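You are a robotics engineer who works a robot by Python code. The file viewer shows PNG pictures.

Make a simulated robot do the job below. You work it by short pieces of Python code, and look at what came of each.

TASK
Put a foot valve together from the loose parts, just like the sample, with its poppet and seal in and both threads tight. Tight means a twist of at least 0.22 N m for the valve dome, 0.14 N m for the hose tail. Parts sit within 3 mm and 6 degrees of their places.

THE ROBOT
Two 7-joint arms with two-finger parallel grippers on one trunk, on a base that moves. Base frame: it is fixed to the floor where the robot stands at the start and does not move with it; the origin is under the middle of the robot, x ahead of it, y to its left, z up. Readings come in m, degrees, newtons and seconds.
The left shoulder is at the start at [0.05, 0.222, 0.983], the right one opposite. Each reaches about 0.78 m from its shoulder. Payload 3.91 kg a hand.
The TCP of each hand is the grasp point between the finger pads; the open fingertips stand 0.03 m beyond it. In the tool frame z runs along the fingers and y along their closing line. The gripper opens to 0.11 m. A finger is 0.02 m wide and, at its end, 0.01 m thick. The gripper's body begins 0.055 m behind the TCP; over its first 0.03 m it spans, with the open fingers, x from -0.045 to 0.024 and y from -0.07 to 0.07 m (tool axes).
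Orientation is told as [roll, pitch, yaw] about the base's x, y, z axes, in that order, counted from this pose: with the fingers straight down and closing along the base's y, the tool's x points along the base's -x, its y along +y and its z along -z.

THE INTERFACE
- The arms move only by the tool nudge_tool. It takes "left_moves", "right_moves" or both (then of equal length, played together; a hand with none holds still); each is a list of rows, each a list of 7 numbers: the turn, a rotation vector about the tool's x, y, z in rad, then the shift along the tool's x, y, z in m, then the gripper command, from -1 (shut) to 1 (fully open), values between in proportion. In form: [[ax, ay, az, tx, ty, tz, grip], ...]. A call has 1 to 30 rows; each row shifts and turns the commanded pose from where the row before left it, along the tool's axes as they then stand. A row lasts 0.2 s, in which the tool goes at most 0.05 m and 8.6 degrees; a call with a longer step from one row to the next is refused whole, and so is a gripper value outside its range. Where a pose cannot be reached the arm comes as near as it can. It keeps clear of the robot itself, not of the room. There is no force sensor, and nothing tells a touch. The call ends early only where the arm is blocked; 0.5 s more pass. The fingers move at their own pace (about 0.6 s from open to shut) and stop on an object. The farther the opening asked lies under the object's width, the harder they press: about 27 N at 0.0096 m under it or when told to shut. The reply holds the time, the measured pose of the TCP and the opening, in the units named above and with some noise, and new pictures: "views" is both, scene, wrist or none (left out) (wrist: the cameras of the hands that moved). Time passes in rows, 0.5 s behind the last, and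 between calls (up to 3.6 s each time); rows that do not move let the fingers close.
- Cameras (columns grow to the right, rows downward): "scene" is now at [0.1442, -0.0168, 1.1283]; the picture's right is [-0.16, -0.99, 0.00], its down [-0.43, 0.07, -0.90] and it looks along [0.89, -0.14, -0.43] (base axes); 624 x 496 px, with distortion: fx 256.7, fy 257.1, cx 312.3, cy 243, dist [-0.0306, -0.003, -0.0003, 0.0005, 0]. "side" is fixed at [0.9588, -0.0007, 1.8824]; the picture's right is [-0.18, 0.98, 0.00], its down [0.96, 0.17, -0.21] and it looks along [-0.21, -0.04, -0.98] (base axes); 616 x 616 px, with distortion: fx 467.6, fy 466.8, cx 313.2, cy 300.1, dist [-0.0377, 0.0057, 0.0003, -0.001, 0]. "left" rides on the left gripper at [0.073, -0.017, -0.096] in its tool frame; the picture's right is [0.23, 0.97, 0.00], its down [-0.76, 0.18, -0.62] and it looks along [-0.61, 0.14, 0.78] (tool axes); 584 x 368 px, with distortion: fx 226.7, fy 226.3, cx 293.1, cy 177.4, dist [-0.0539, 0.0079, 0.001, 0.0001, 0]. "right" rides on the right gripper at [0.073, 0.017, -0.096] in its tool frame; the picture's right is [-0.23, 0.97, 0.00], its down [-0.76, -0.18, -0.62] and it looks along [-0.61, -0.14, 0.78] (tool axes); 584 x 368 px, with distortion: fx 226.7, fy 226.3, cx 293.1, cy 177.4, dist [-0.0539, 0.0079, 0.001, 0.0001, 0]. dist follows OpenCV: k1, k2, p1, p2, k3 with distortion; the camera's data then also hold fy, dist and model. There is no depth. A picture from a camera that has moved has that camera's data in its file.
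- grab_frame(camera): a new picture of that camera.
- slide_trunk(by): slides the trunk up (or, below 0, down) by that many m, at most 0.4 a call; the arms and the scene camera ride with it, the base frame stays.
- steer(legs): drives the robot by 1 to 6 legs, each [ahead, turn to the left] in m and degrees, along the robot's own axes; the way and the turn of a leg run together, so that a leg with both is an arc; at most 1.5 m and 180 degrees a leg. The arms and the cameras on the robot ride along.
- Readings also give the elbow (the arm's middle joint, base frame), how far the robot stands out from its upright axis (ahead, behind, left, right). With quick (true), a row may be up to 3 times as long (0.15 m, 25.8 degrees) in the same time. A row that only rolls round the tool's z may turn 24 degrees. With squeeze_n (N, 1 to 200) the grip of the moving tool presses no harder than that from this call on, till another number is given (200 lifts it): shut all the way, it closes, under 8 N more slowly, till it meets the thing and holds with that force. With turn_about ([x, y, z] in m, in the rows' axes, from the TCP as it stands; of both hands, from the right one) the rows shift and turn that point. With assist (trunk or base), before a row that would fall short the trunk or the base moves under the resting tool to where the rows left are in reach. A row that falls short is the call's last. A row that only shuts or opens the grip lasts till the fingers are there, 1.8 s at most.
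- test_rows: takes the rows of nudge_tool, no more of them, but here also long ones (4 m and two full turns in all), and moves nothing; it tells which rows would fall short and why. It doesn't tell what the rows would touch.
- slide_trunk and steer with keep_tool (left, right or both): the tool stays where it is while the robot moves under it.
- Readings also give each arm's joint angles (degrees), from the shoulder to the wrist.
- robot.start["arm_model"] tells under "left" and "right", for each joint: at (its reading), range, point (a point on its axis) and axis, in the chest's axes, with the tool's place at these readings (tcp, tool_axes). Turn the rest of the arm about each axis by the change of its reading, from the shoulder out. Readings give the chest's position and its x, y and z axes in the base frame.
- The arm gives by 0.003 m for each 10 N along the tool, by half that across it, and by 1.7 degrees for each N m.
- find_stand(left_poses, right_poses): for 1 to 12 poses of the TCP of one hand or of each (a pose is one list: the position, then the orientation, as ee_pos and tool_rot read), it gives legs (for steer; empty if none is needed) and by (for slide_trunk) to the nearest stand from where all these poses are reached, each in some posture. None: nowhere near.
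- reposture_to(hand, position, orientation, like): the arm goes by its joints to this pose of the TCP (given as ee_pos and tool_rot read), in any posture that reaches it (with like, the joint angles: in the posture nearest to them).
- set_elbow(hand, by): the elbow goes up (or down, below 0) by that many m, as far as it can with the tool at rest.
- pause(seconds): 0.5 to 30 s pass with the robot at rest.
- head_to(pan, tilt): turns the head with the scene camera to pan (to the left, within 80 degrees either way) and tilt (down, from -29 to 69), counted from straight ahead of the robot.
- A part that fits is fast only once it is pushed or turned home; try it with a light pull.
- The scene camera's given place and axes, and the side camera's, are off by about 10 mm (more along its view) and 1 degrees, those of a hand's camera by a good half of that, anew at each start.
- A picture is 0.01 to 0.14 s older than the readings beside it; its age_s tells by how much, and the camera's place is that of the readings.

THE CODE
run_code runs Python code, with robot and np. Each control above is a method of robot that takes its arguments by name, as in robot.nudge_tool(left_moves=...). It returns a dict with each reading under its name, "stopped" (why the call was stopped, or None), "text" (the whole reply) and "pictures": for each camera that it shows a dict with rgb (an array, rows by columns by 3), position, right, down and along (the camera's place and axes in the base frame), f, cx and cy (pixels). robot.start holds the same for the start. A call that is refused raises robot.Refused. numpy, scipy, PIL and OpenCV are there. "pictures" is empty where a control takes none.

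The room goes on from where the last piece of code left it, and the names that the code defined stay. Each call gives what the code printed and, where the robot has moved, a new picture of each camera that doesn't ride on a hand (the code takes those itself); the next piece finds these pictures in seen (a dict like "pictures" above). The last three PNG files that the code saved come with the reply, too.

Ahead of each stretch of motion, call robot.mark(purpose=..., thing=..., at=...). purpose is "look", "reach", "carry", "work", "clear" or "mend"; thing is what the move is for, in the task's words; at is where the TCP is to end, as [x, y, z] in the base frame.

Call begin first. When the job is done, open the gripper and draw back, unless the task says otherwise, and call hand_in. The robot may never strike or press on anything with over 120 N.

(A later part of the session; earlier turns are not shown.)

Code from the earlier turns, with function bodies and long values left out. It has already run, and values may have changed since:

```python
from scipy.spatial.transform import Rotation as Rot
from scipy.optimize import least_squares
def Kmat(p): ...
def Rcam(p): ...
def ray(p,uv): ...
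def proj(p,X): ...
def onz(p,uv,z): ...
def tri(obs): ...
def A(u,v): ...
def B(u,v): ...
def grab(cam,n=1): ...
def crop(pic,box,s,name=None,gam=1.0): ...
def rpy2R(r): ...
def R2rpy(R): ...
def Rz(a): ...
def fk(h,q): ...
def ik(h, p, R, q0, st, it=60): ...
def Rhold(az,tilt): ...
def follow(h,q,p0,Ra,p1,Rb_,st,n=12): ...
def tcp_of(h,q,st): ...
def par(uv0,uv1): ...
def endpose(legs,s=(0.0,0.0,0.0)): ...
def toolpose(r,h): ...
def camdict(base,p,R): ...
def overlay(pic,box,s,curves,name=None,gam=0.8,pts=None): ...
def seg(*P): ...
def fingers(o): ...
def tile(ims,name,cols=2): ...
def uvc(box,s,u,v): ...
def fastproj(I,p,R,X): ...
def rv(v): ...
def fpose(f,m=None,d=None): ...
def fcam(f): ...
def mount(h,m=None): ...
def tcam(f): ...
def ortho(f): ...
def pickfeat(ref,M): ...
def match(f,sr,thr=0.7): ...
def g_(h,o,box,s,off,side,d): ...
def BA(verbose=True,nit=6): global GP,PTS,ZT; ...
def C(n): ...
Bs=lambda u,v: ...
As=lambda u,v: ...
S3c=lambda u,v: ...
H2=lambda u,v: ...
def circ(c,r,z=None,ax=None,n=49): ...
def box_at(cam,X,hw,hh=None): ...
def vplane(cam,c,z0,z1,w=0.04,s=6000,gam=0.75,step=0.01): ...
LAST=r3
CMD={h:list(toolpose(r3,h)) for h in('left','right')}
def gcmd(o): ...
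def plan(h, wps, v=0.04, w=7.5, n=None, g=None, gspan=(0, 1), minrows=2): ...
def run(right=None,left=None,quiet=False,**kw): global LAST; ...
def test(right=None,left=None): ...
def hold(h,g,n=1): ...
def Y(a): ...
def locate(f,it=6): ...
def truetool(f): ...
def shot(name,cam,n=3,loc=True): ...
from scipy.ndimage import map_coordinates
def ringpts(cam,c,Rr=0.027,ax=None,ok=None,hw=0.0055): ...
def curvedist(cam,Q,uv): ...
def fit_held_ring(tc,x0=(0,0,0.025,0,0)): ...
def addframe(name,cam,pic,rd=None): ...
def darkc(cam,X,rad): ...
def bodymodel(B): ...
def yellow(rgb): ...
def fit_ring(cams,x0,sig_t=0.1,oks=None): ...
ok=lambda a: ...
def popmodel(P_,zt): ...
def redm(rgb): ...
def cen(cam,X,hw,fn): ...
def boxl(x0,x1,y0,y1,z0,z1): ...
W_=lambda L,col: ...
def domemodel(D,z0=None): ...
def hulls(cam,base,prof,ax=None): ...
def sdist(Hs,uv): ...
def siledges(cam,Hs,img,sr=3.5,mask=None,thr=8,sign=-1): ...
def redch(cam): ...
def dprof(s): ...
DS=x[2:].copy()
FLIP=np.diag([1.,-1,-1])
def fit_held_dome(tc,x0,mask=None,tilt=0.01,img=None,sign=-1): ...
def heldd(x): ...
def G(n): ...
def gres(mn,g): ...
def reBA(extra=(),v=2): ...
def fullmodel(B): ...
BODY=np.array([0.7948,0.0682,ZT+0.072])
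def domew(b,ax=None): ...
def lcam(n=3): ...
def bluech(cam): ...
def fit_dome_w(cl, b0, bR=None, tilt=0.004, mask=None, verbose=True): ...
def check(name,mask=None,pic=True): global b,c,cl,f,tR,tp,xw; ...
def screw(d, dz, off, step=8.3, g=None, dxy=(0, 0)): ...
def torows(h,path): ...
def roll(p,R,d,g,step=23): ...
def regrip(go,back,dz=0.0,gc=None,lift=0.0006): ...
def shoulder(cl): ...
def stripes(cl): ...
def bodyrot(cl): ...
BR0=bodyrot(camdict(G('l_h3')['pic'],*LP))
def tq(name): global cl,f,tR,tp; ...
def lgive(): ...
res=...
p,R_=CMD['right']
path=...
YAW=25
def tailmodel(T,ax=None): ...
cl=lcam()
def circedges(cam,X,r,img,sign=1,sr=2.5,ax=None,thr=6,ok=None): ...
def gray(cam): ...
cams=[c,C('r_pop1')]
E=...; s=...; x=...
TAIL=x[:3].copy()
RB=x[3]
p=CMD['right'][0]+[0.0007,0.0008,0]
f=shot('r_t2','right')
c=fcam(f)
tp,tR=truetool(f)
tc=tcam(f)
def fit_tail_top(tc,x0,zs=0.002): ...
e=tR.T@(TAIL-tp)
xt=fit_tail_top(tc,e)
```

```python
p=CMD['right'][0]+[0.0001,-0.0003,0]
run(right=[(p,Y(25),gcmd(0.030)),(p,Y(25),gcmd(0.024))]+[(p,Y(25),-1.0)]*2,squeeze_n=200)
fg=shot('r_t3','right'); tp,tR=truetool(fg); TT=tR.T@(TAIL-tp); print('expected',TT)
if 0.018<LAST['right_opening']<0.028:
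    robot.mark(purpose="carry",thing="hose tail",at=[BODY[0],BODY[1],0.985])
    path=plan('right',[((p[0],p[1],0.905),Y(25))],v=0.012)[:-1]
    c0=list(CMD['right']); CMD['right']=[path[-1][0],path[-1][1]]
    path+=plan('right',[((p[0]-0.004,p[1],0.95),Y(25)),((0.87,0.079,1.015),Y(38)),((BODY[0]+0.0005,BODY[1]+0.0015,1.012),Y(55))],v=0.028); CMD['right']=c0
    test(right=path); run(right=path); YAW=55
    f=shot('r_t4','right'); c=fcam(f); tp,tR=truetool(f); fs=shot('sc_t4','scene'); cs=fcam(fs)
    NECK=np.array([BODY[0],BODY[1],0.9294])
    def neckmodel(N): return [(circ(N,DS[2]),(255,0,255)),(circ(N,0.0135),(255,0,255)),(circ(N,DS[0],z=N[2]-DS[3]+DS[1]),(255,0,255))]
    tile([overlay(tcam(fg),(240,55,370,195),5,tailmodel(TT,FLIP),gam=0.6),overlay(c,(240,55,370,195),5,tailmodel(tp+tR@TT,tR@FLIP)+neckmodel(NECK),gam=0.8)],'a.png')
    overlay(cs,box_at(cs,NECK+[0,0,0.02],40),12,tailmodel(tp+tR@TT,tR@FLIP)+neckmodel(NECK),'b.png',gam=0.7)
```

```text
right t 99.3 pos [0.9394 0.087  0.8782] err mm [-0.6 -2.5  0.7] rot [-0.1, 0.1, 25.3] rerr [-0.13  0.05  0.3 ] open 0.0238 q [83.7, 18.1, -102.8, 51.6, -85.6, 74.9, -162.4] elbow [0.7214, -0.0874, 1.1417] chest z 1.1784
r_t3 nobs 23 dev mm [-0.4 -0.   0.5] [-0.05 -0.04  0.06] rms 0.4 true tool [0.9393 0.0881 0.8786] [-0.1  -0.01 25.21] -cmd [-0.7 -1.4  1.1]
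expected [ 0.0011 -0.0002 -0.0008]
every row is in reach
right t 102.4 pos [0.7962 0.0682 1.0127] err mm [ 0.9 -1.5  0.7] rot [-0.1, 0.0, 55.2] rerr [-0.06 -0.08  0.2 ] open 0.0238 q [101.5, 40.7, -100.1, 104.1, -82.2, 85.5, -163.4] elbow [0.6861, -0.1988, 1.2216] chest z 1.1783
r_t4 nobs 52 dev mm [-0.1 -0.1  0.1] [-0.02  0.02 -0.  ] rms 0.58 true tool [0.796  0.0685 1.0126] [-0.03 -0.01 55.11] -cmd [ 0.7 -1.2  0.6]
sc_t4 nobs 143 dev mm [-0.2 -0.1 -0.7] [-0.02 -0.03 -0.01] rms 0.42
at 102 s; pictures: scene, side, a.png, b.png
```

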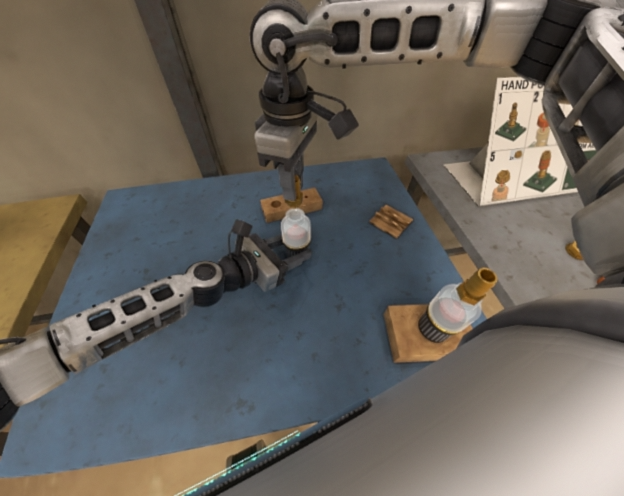

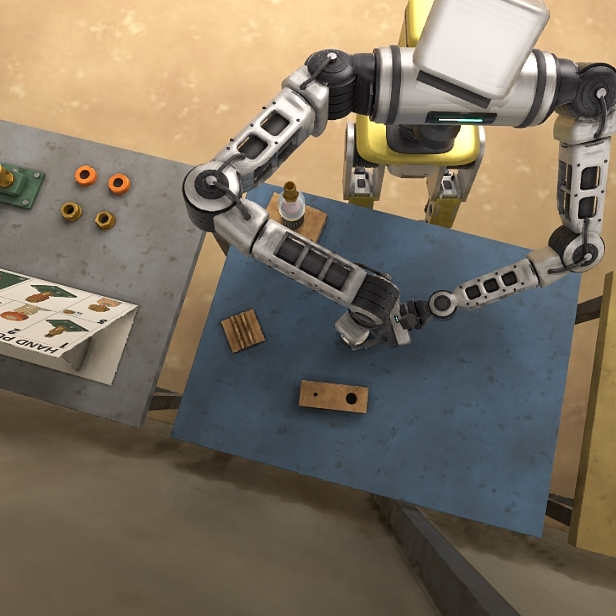

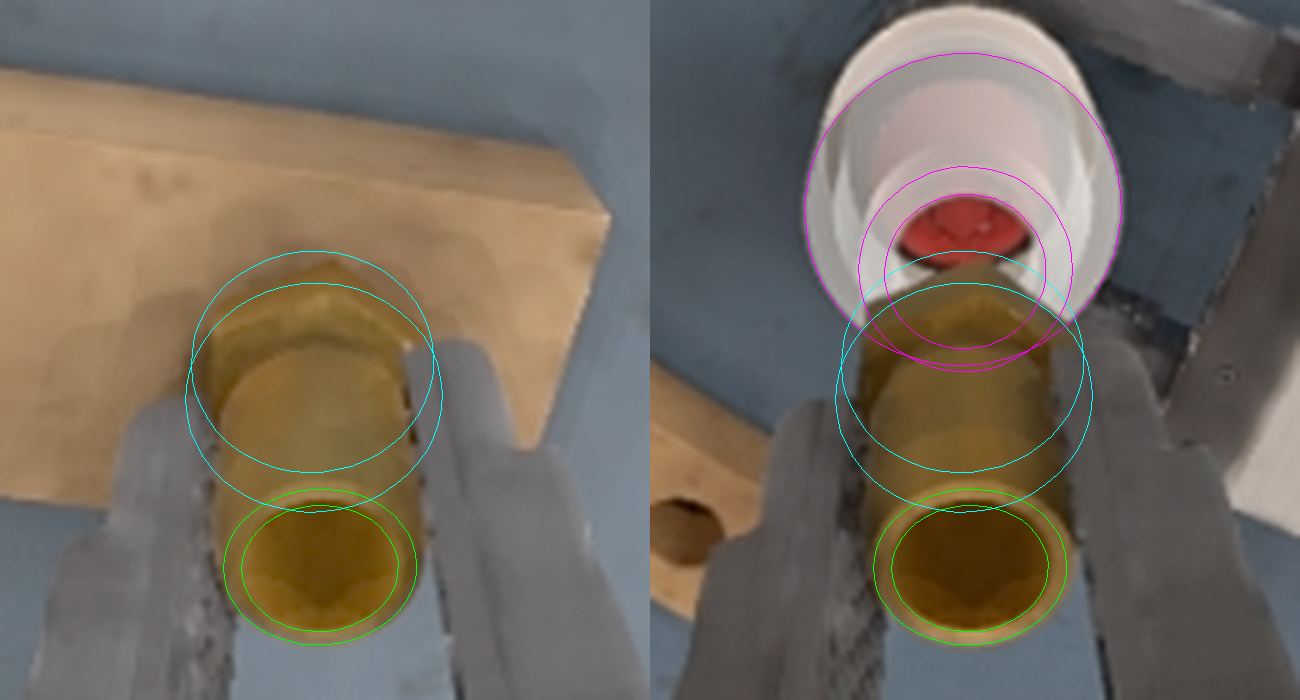

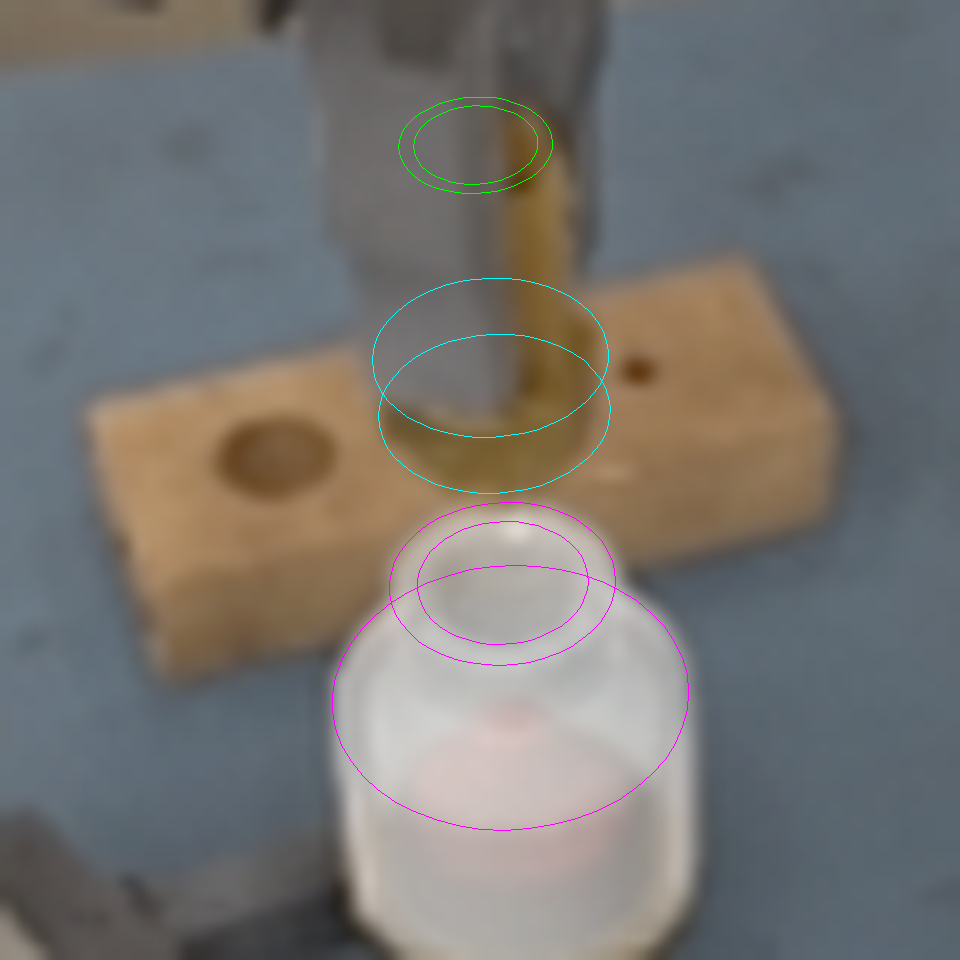

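```python
TT=np.array([0.0008,-0.0002,-0.0004])
p=CMD['right'][0]+[-0.0003,0.0007,0]; p[2]=0.991
run(right=plan('right',[(p,Y(55))],v=0.008))
def tcheck(name,pic=True):
    global f,c,tp,tR,cs,cl
    f=shot(name,'right'); c=fcam(f); tp,tR=truetool(f); cs=fcam(shot('sc_'+name,'scene')); cl=lcam()
    T=tp+tR@TT; hb=tp+tR@(TT+[0,0,0.0485]); e=np.degrees(Rot.from_matrix(tR@CMD['right'][1].T).as_rotvec())
    print('>> hex bottom',hb,'off mm',((hb-NECK)*1000).round(1),'yaw give',e[2].round(2),'left give',lgive(),'shoulder',shoulder(cl)[0],'body turned',(bodyrot(cl)-BR0).round(2))
    if pic: tile([overlay(c,(240,55,370,195),5,tailmodel(T,tR@FLIP)[:2]+neckmodel(NECK)[2:],gam=0.8),overlay(cs,box_at(cs,NECK+[0,0,0.0],32),10.5,[],gam=0.7)],'a.png')
tcheck('r_t5'); crop(cl,(200,0,480,120),4,'b.png')
```

```text
right t 103.6 pos [0.7969 0.0681 0.9917] err mm [ 1.9 -2.3  0.7] rot [-0.2, 0.0, 55.2] rerr [-0.11 -0.16  0.2 ] open 0.0238 q [99.3, 40.6, -101.1, 104.5, -84.5, 83.5, -162.9] elbow [0.6904, -0.1975, 1.213] chest z 1.1783
r_t5 nobs 46 dev mm [-0.2 -0.4  0.4] [-0.    0.05 -0.01] rms 0.56 true tool [0.7951 0.069  0.9921] [-0.04 -0.   55.07] -cmd [ 0.1 -1.4  1.1]
sc_r_t5 nobs 138 dev mm [-0.2 -0.1 -0.7] [-0.02 -0.02 -0.01] rms 0.4 
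>> hex bottom [0.7949 0.0682 0.944 ] off mm [ 0.1  0.  14.6] yaw give 0.07 left give [-0.  -0.   0.2] shoulder 28.5 body turned 0.0
at 104 s; pictures: scene, side, a.png, b.png
```

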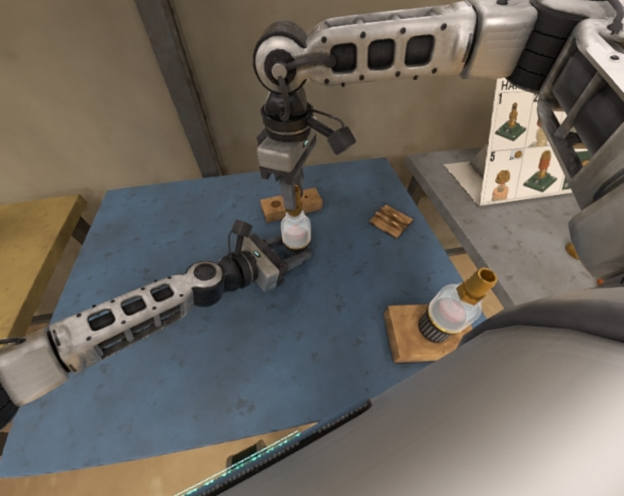

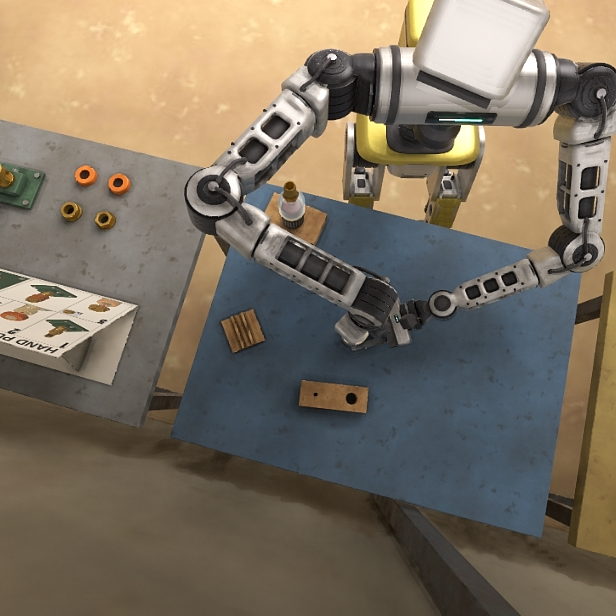

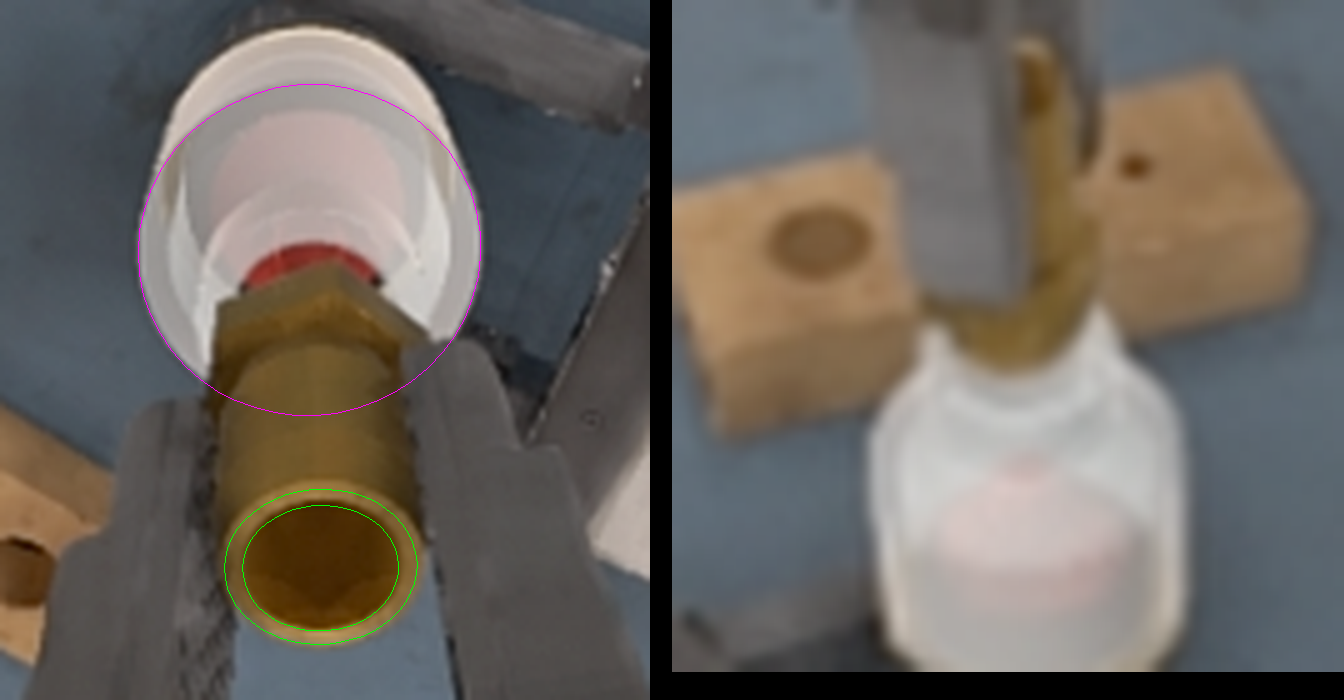

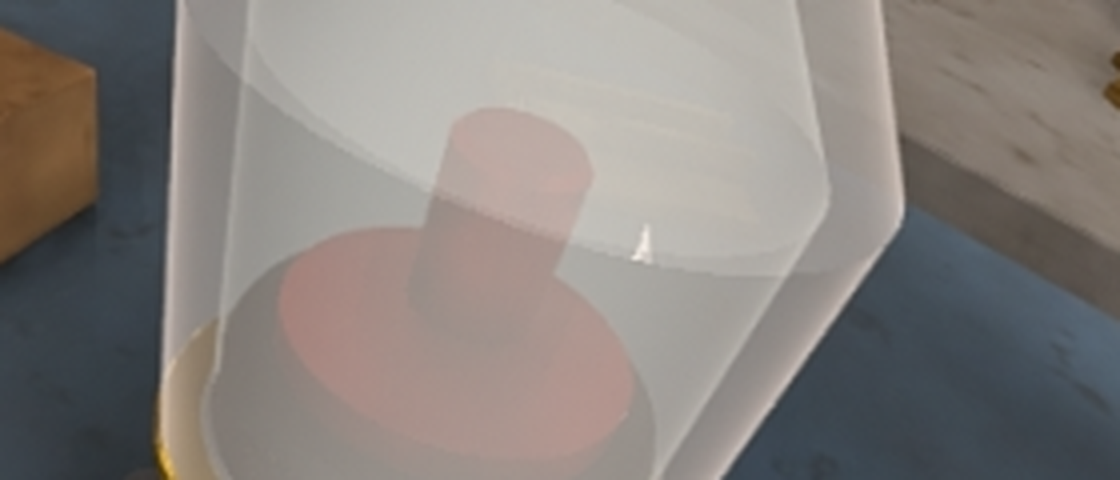

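```python
p=CMD['right'][0]+[0,0.0001,-0.0105]
run(right=plan('right',[(p,Y(55))],v=0.003))
tcheck('r_t6')
```

```text
right t 105.0 pos [0.7943 0.0686 0.9828] err mm [-0.7 -1.9  2.3] rot [-0.2, 0.0, 55.2] rerr [-0.11 -0.16  0.2 ] open 0.0238 q [98.2, 40.5, -101.6, 104.6, -85.5, 82.6, -162.7] elbow [0.6899, -0.1979, 1.2081] chest z 1.1784
r_t6 nobs 40 dev mm [-0.1 -0.7  0.9] [-0.04  0.09 -0.04] rms 0.63 true tool [0.7946 0.0688 0.9827] [-0.04  0.07 55.05] -cmd [-0.4 -1.7  2.2]
sc_r_t6 nobs 139 dev mm [-0.2 -0.  -0.7] [-0.03 -0.03 -0.01] rms 0.36 
>> hex bottom [0.7943 0.0679 0.9346] off mm [-0.5 -0.3  5.2] yaw give 0.05 left give [-0.04  0.08 -0.09] shoulder 28.7 body turned -0.06
at 105 s; pictures: scene, side, a.png
```

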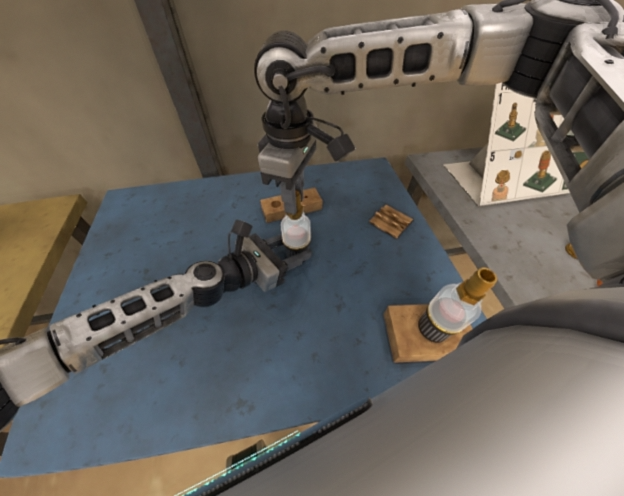

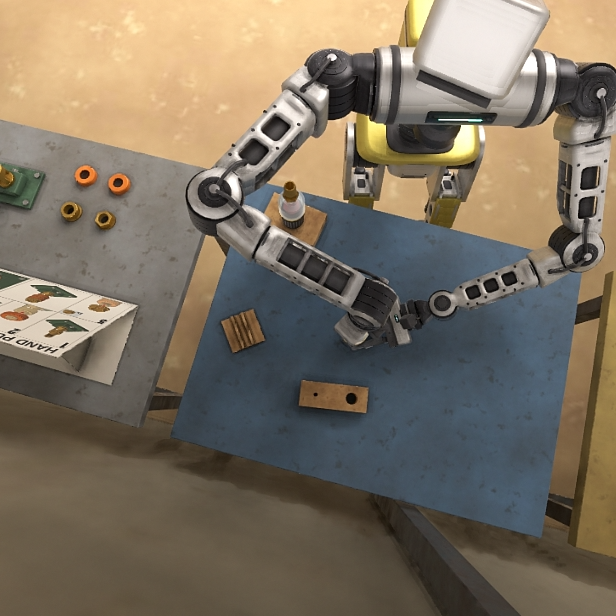

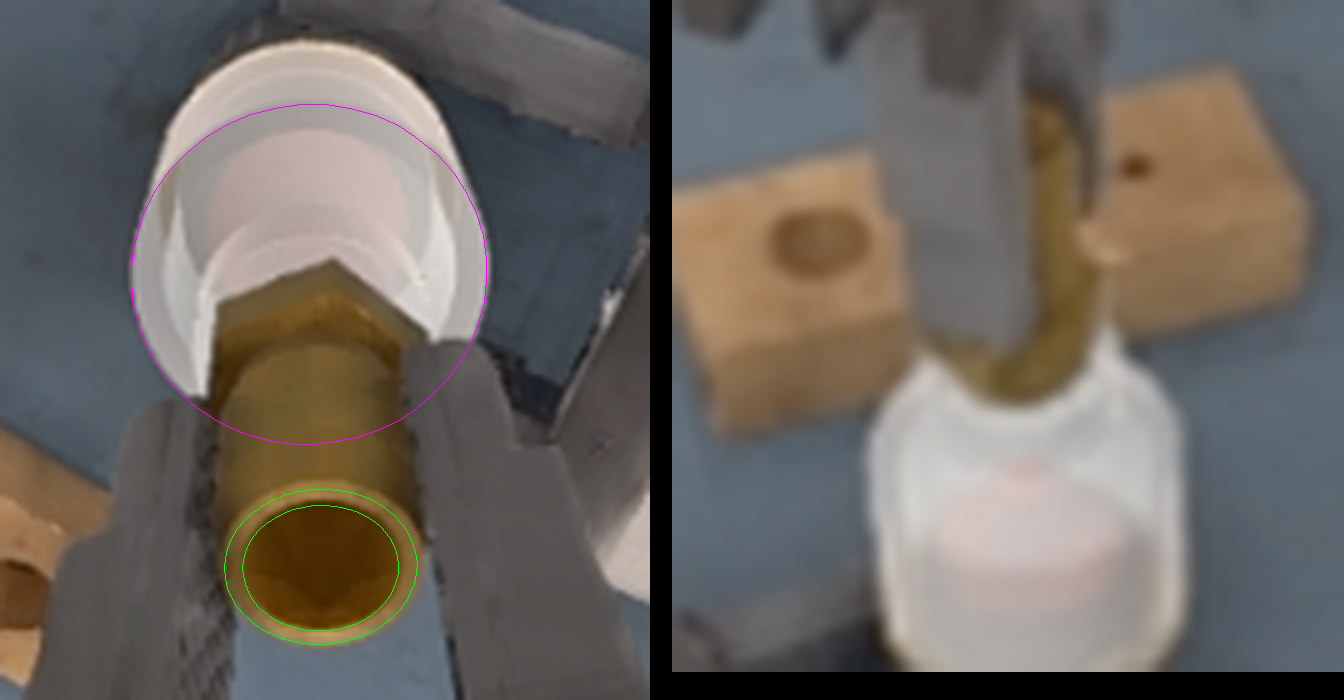

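```python
robot.mark(purpose="work",thing="hose tail",at=[0.795,0.068,0.977])
p,R_=CMD['right']; p2=p+[0.0002,0.0001,-0.001]; c0=list(CMD['right']); CMD['right']=[p2,R_]
path=[(p2,R_,-1.0)]+screw(160,0.0009,TT); CMD['right']=c0
run(right=path); YAW-=160
tcheck('r_t7')
```

```text
right t 109.7 pos [0.7948 0.0673 0.9817] err mm [-0.1 -1.7  3.1] rot [-0.1, 0.0, -104.9] rerr [0.03 0.1  0.1 ] open 0.0238 q [102.1, 40.0, -106.8, 104.7, -83.1, 79.1, -3.1] elbow [0.6872, -0.1964, 1.2204] chest z 1.1784
r_t7 nobs 43 dev mm [ 0.3 -0.7  1.2] [-0.02  0.01 -0.02] rms 0.5 true tool [0.7951 0.067  0.9818] [  -0.06   -0.05 -104.96] -cmd [ 0.2 -2.   3.2]
sc_r_t7 nobs 141 dev mm [-0.3 -0.1 -0.8] [-0.02 -0.03 -0.01] rms 0.47 
>> hex bottom [0.7951 0.0678 0.9337] off mm [ 0.3 -0.4  4.3] yaw give 0.04 left give [ 0. -0. -0.] shoulder 28.71 body turned 0.0
at 110 s; pictures: scene, side, a.png
```

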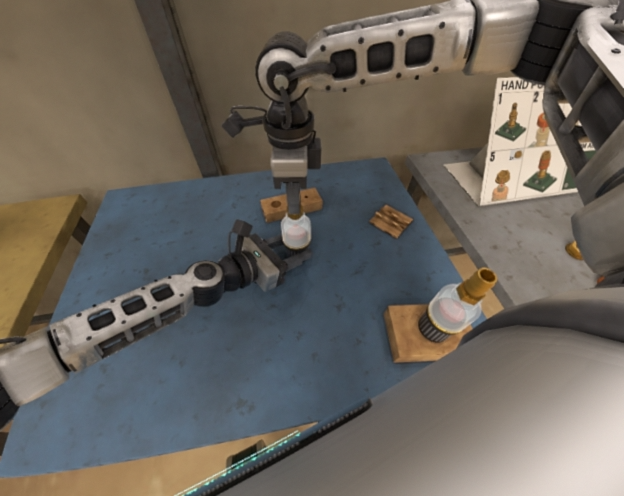

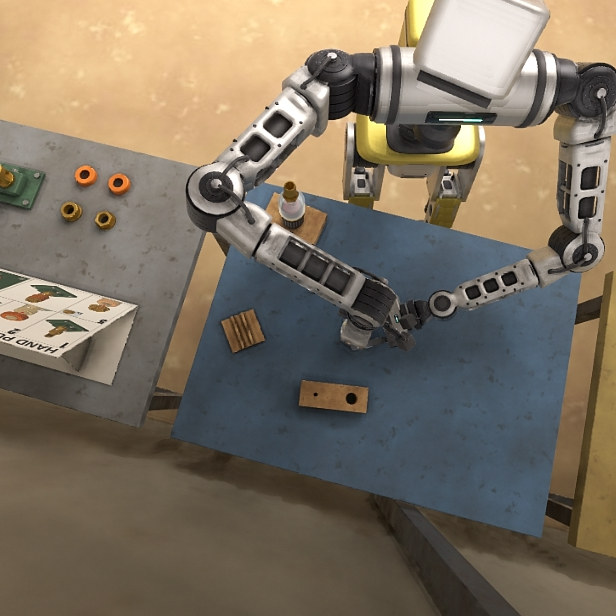

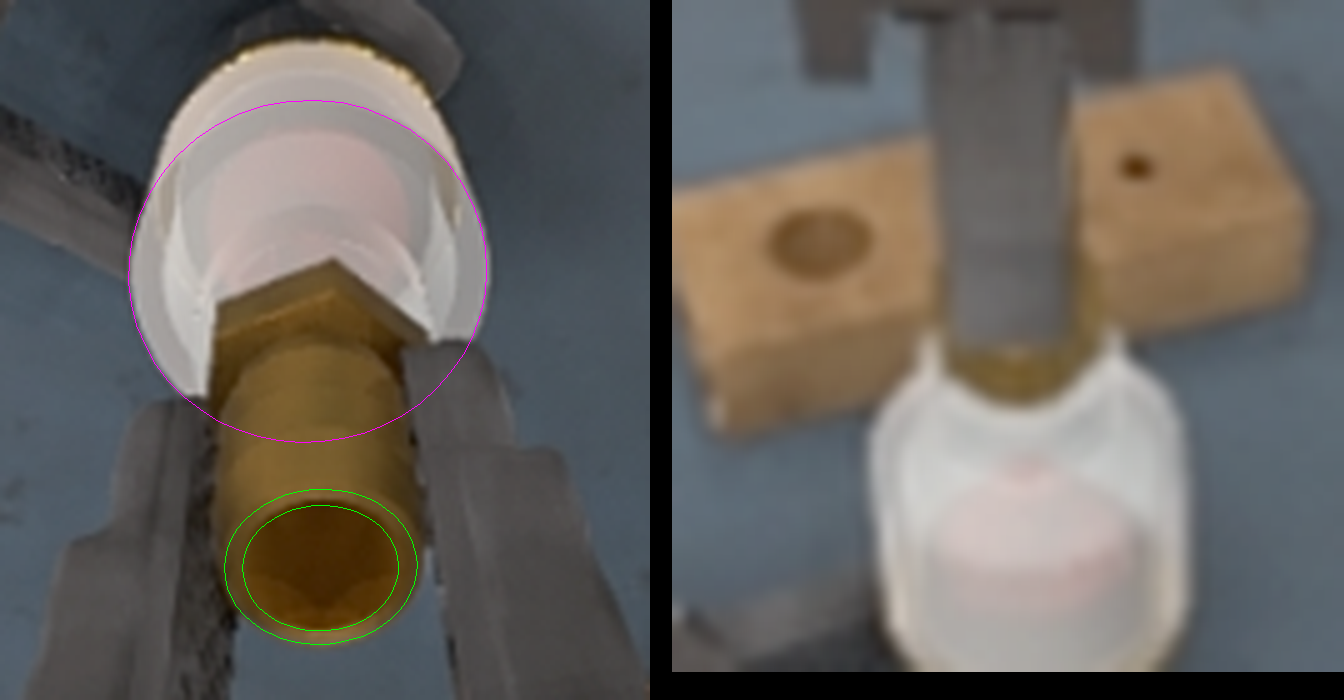

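```python
run(right=screw(166,0.0004,TT)); YAW-=166
tcheck('r_t8')
```

```text
right t 114.2 pos [0.7944 0.0687 0.9799] err mm [-0.3 -1.9  1.7] rot [0.0, 0.1, 89.1] rerr [-0.1  0.   0.1] open 0.0238 q [106.3, 38.6, -112.5, 104.6, -80.5, 75.4, 162.6] elbow [0.6879, -0.1885, 1.2418] chest z 1.18
r_t8 nobs 45 dev mm [ 0.2 -0.8  1.5] [0.01 0.05 0.16] rms 0.53 true tool [0.7948 0.0689 0.9808] [ 0.06 -0.01 89.18] -cmd [ 0.  -1.8  2.6]
sc_r_t8 nobs 140 dev mm [-0.2 -0.3 -0.8] [-0.01 -0.02  0.  ] rms 0.42 
>> hex bottom [0.7949 0.0681 0.9327] off mm [ 0.1 -0.1  3.3] yaw give 0.18 left give [-0.   0.   0.1] shoulder 28.73 body turned -0.01
at 114 s; pictures: scene, side, a.png
```

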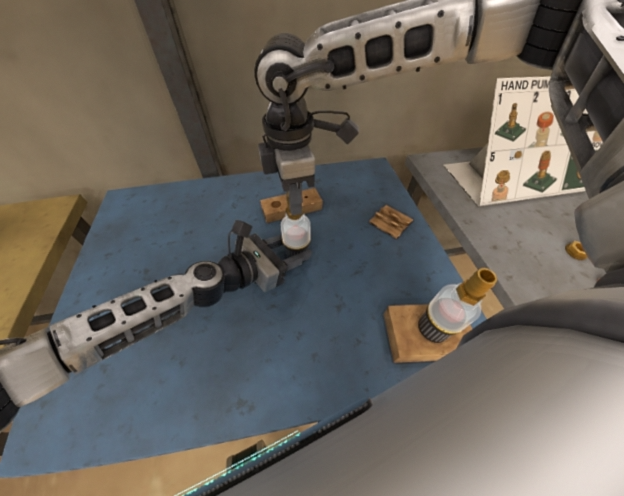

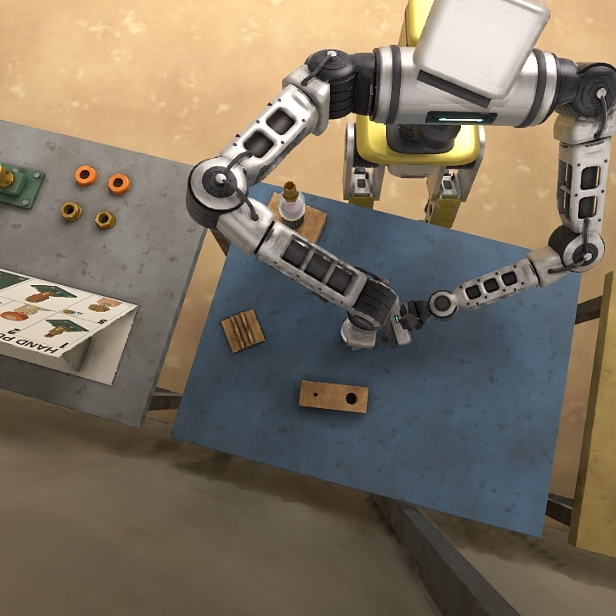

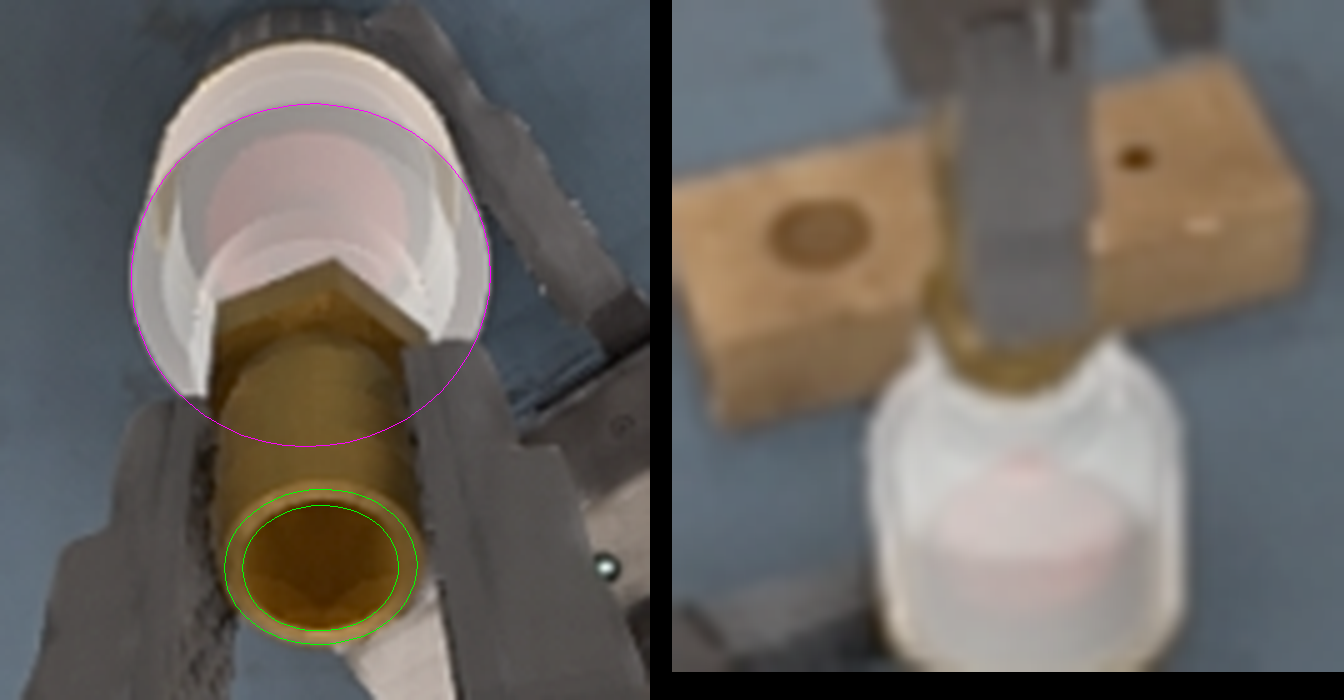

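```python
p0,R_=CMD['right']; AX=p0+R_@np.array([TT[0],TT[1],0]); AX[2]=p0[2]+0.0016; print(AX)
go=gcmd(0.036); pu=np.array([p0[0],p0[1],AX[2]])
path=[(pu,R_,-1.0),(pu,R_,gcmd(0.03)),(AX,R_,go)]+roll(AX,R_,-326,go); Rn=path[-1][1]
path+=[(AX,Rn,gcmd(0.028)),(AX,Rn,gcmd(0.02)),(AX,Rn,-1.0),(AX,Rn,-1.0)]
run(right=path); YAW+=326
f=shot('r_t9','right'); tp,tR=truetool(f); TT=tR.T@(np.array([0.7948,0.0682,0.9327+0.0485])-tp); print(TT)
crop(f['pic'],(240,55,370,195),5,'b.png',0.8)
p,R_=CMD['right']; p2=p-[0,0,0.002]
run(right=[(p2,R_,-1.0)]+roll(p2,R_,326,-1.0,step=16)); YAW-=326
tcheck('r_t10')
```

```text
[0.7949 0.0698 0.9798]
right t 120.0 pos [0.7946 0.0671 0.9823] err mm [-0.3 -2.7  2.5] rot [0.0, -0.1, 55.2] rerr [ 0.08 -0.06  0.2 ] open 0.0238 q [97.7, 40.8, -101.5, 104.9, -86.0, 82.2, -162.6] elbow [0.6901, -0.199, 1.2053] chest z 1.1818
r_t9 nobs 41 dev mm [-0.4 -0.6  0.9] [ 0.03 -0.02 -0.07] rms 0.63 true tool [0.7944 0.0681 0.9825] [ 0.02 -0.16 55.  ] -cmd [-0.5 -1.7  2.7]
[-0.0003 -0.0003  0.0013]
right t 125.0 pos [0.7948 0.0667 0.9815] err mm [-0.1 -3.1  3.7] rot [0.0, -0.1, 88.9] rerr [ 0.1 -0.  -0.1] open 0.0238 q [105.3, 39.0, -111.5, 104.7, -81.3, 75.8, 162.7] elbow [0.6894, -0.1905, 1.2376] chest z 1.1816
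r_t10 nobs 44 dev mm [ 0.1 -0.6  0.6] [0.01 0.08 0.14] rms 0.5 true tool [0.7946 0.0679 0.9808] [ 0.08 -0.13 89.05] -cmd [-0.3 -1.9  3. ]
sc_r_t10 nobs 137 dev mm [-0.4 -0.2 -1. ] [-0.01 -0.05 -0.01] rms 0.43 
>> hex bottom [0.7948 0.0683 0.9309] off mm [0.  0.1 1.5] yaw give 0.05 left give [-0.01  0.03  0.  ] shoulder 28.69 body turned 0.07
at 125 s; pictures: scene, side, b.png, a.png
```

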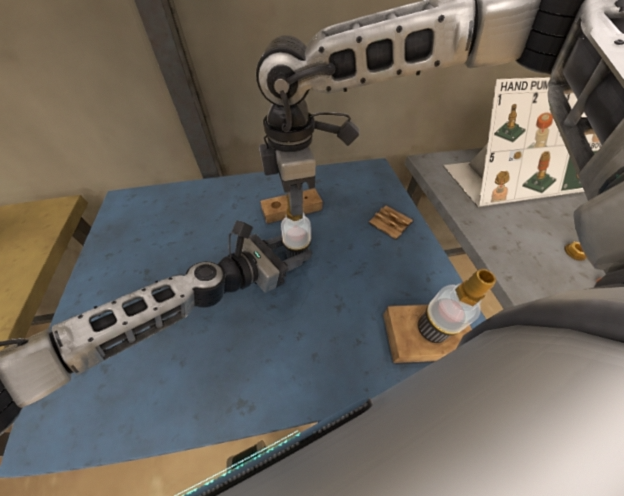

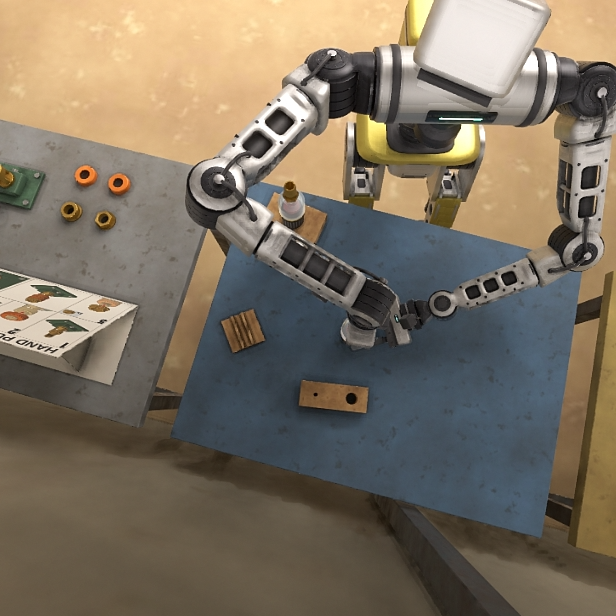

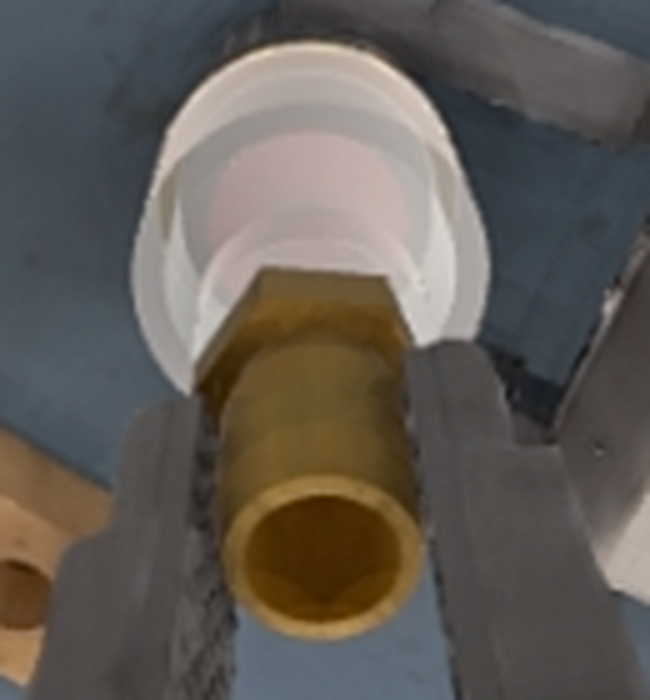

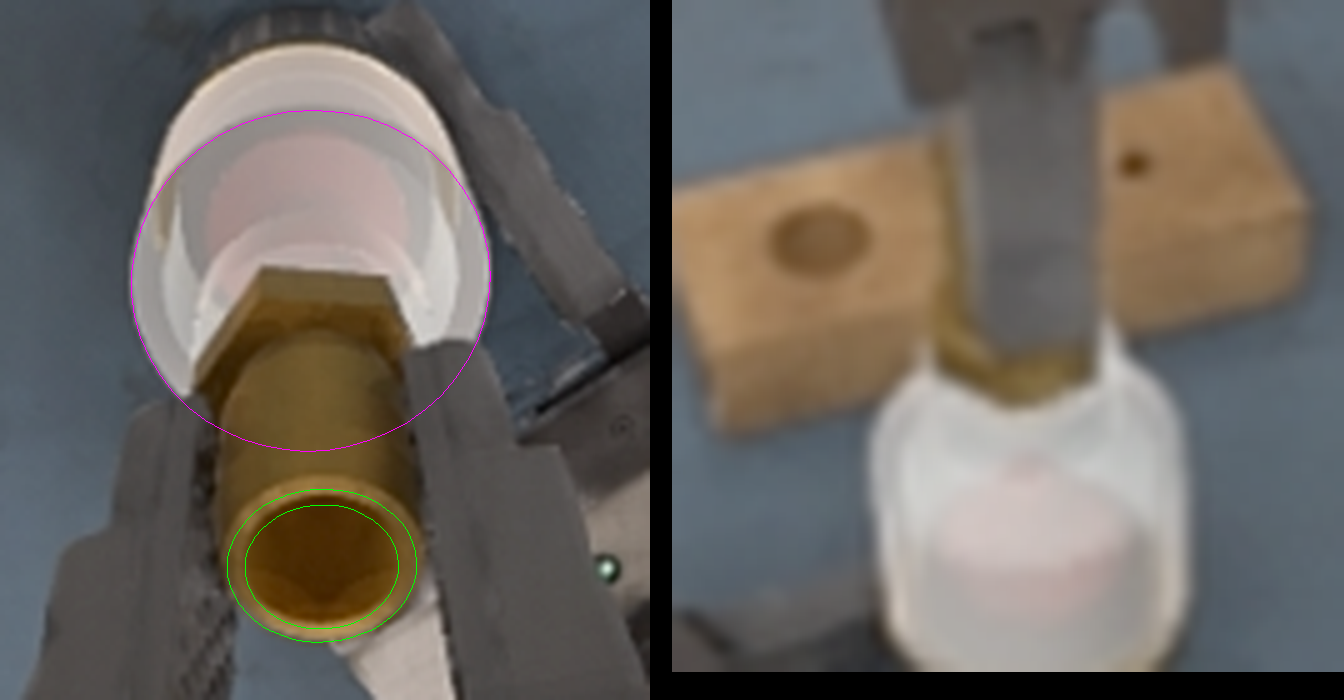

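```python
def hexang(fr):
    # turn of the hexagon in the hand: phase of its lower outline against the bright dome
    tc=tcam(fr); img=bluech(tc); best=None
    cen_=TT+[0,0,0.0485]
    def P(a): return np.array([cen_+0.0167*np.array([np.cos(t),np.sin(t),0]) for t in np.radians(a+np.arange(7)*60)])
    sc=[]
    for a in np.arange(-30,30,0.5):
        Q=seg(*P(a)); d=Q-cen_; k=d[:,0]>0.006; Q=Q[k]; d=d[k]/np.linalg.norm(d[k],axis=1)[:,None]
        o=map_coordinates(img,proj(tc,Q+d*0.0012).T[::-1],order=1); i=map_coordinates(img,proj(tc,Q-d*0.0012).T[::-1],order=1); sc.append((o-i).mean())
    return np.arange(-30,30,0.5)[np.argmax(sc)]
print('hex',hexang(G('r_t9')),hexang(G('r_t10')))
p,R_=CMD['right']; pu=p+[0,0,0.0004]; go=gcmd(0.036)
path=[(pu,R_,gcmd(0.03)),(pu,R_,go)]+roll(pu,R_,-326,go); Rn=path[-1][1]
path+=[(pu,Rn,gcmd(0.028)),(pu,Rn,gcmd(0.02)),(pu,Rn,-1.0),(pu,Rn,-1.0)]
run(right=path); YAW+=326
f=shot('r_t11','right'); tp,tR=truetool(f); TT=tR.T@(np.array([0.7948,0.0682,0.9309+0.0485])-tp); print(TT,'hex',hexang(f))
crop(f['pic'],(240,55,370,195),5,'b.png',0.8)
p,R_=CMD['right']; p2=p-[0,0,0.0018]
run(right=[(p2,R_,-1.0)]+roll(p2,R_,230,-1.0,step=15)); YAW-=230
tcheck('r_t12'); print('hex',hexang(f))
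```

```text
hex -13.5 -13.5
right t 130.8 pos [0.7947 0.0669 0.9808] err mm [-0.2 -2.9  2.6] rot [-0.1, 0.4, 55.3] rerr [-0.39  0.15  0.3 ] open 0.0239 q [97.8, 40.6, -101.8, 104.7, -86.0, 82.5, -162.7] elbow [0.6885, -0.199, 1.2093] chest z 1.181
r_t11 nobs 41 dev mm [-0.2 -0.6  0.6] [-0.11  0.02  0.03] rms 0.74 true tool [0.7941 0.0677 0.9808] [-0.12  0.3  55.21] -cmd [-0.8 -2.2  2.6]
[-0.0009 -0.0003  0.0014] hex 12.5
right t 134.8 pos [0.7963 0.0672 0.9785] err mm [ 1.4 -2.6  2.1] rot [0.0, 0.1, -175.3] rerr [ 0.01 -0.1  -0.3 ] open 0.0239 q [102.7, 39.8, -107.8, 104.6, -82.9, 78.4, 67.2] elbow [0.6872, -0.1935, 1.2214] chest z 1.1781
r_t12 nobs 59 dev mm [-0.1 -1.1  1.1] [-0.05  0.02 -0.02] rms 0.45 true tool [0.795  0.0671 0.9795] [   0.09   -0.02 -175.21] -cmd [ 0.1 -2.7  3.1]
sc_r_t12 nobs 140 dev mm [-0.3  0.  -0.9] [-0.03 -0.04 -0.01] rms 0.45 
>> hex bottom [0.7941 0.0672 0.9296] off mm [-0.7 -1.   0.2] yaw give -0.21 left give [ 0.01 -0.03 -0.1 ] shoulder 28.73 body turned 0.07
hex 8.5
at 135 s; pictures: scene, side, b.png, a.png
```

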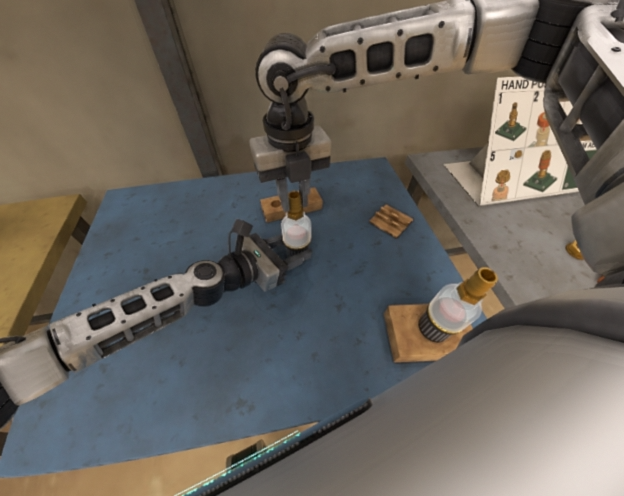

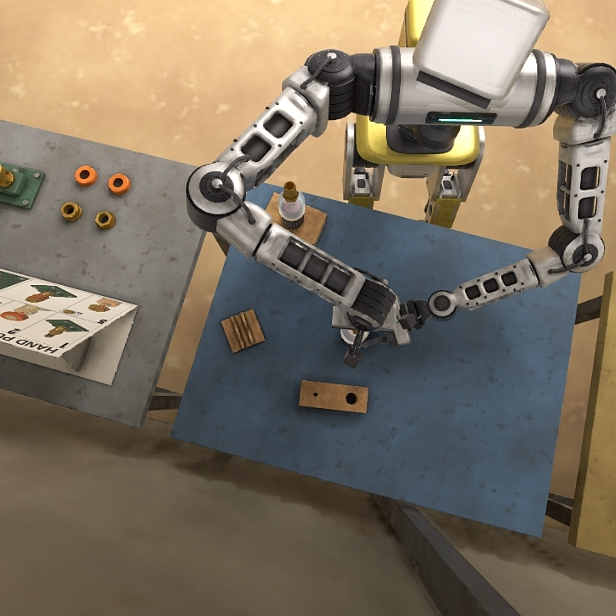

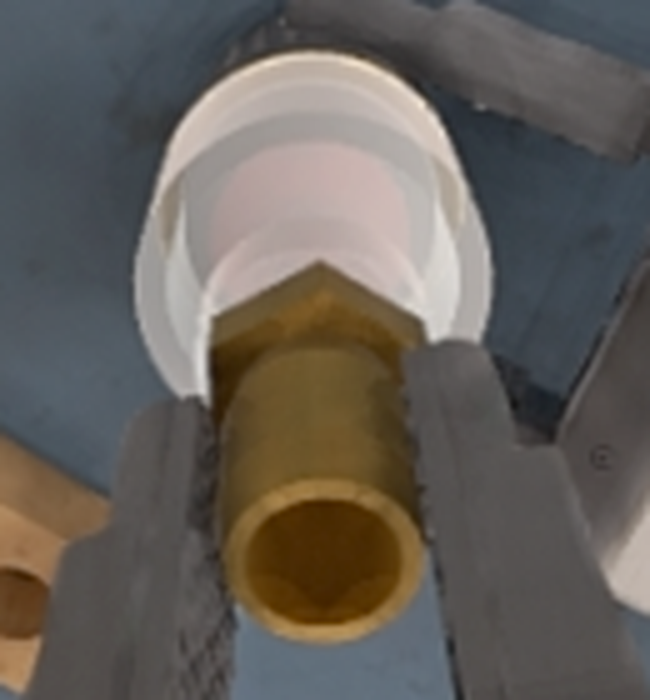

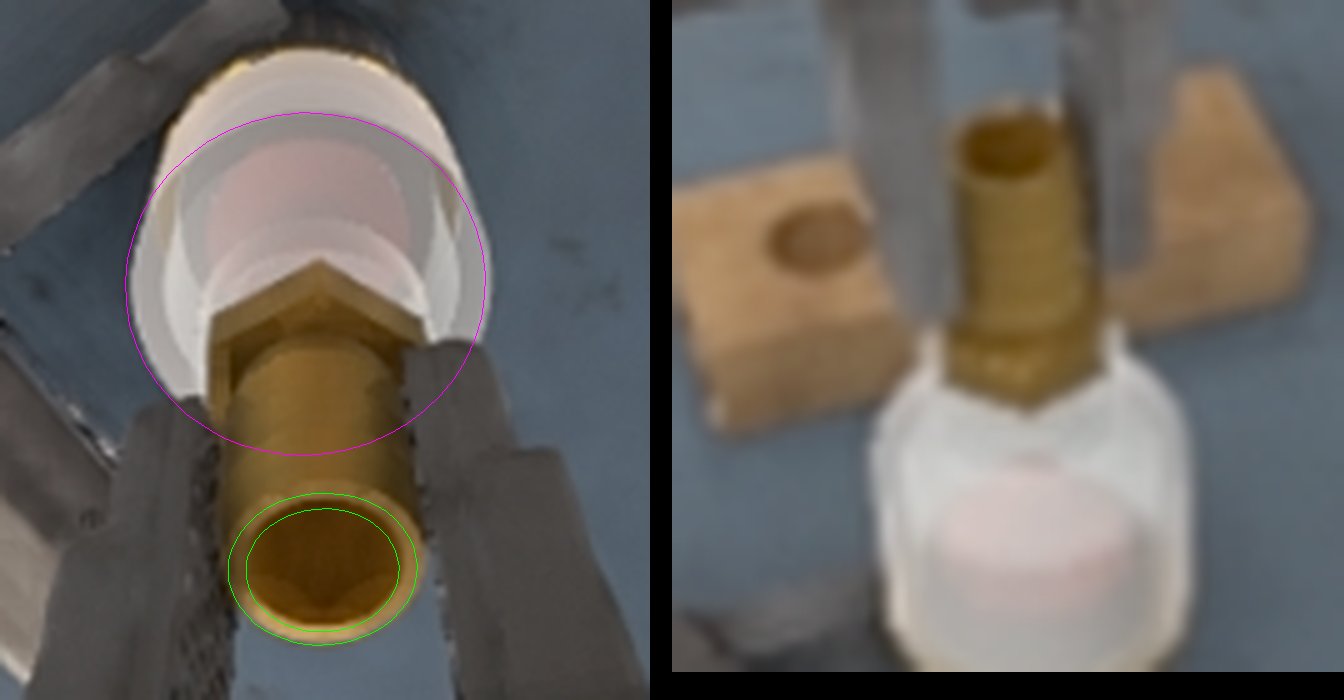

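```python
p,R_=CMD['right']
run(right=roll(p,R_,46,-1.0,step=9)); YAW-=46
tcheck('r_t13'); print('hex',hexang(f))
```

```text
right t 136.2 pos [0.7945 0.0664 0.9787] err mm [-0.4 -3.4  2.3] rot [0.0, 0.1, 139.2] rerr [-0.07 -0.08  0.2 ] open 0.0239 q [103.6, 39.6, -109.4, 104.8, -82.5, 77.2, 112.7] elbow [0.6878, -0.195, 1.2283] chest z 1.1804
r_t13 nobs 66 dev mm [-0.3 -1.2  1.3] [ 0.04 -0.    0.07] rms 0.6 true tool [0.7942 0.0668 0.9793] [ -0.04   0.03 139.2 ] -cmd [-0.7 -3.   2.9]
sc_r_t13 nobs 140 dev mm [-0.2 -0.  -0.8] [-0.02 -0.03 -0.  ] rms 0.4 
>> hex bottom [0.7938 0.0676 0.9294] off mm [-1.  -0.6  0. ] yaw give 0.2 left give [ 0.03 -0.06 -0.01] shoulder 28.7 body turned 0.08
hex 12.5
at 136 s; pictures: scene, side, a.png
```

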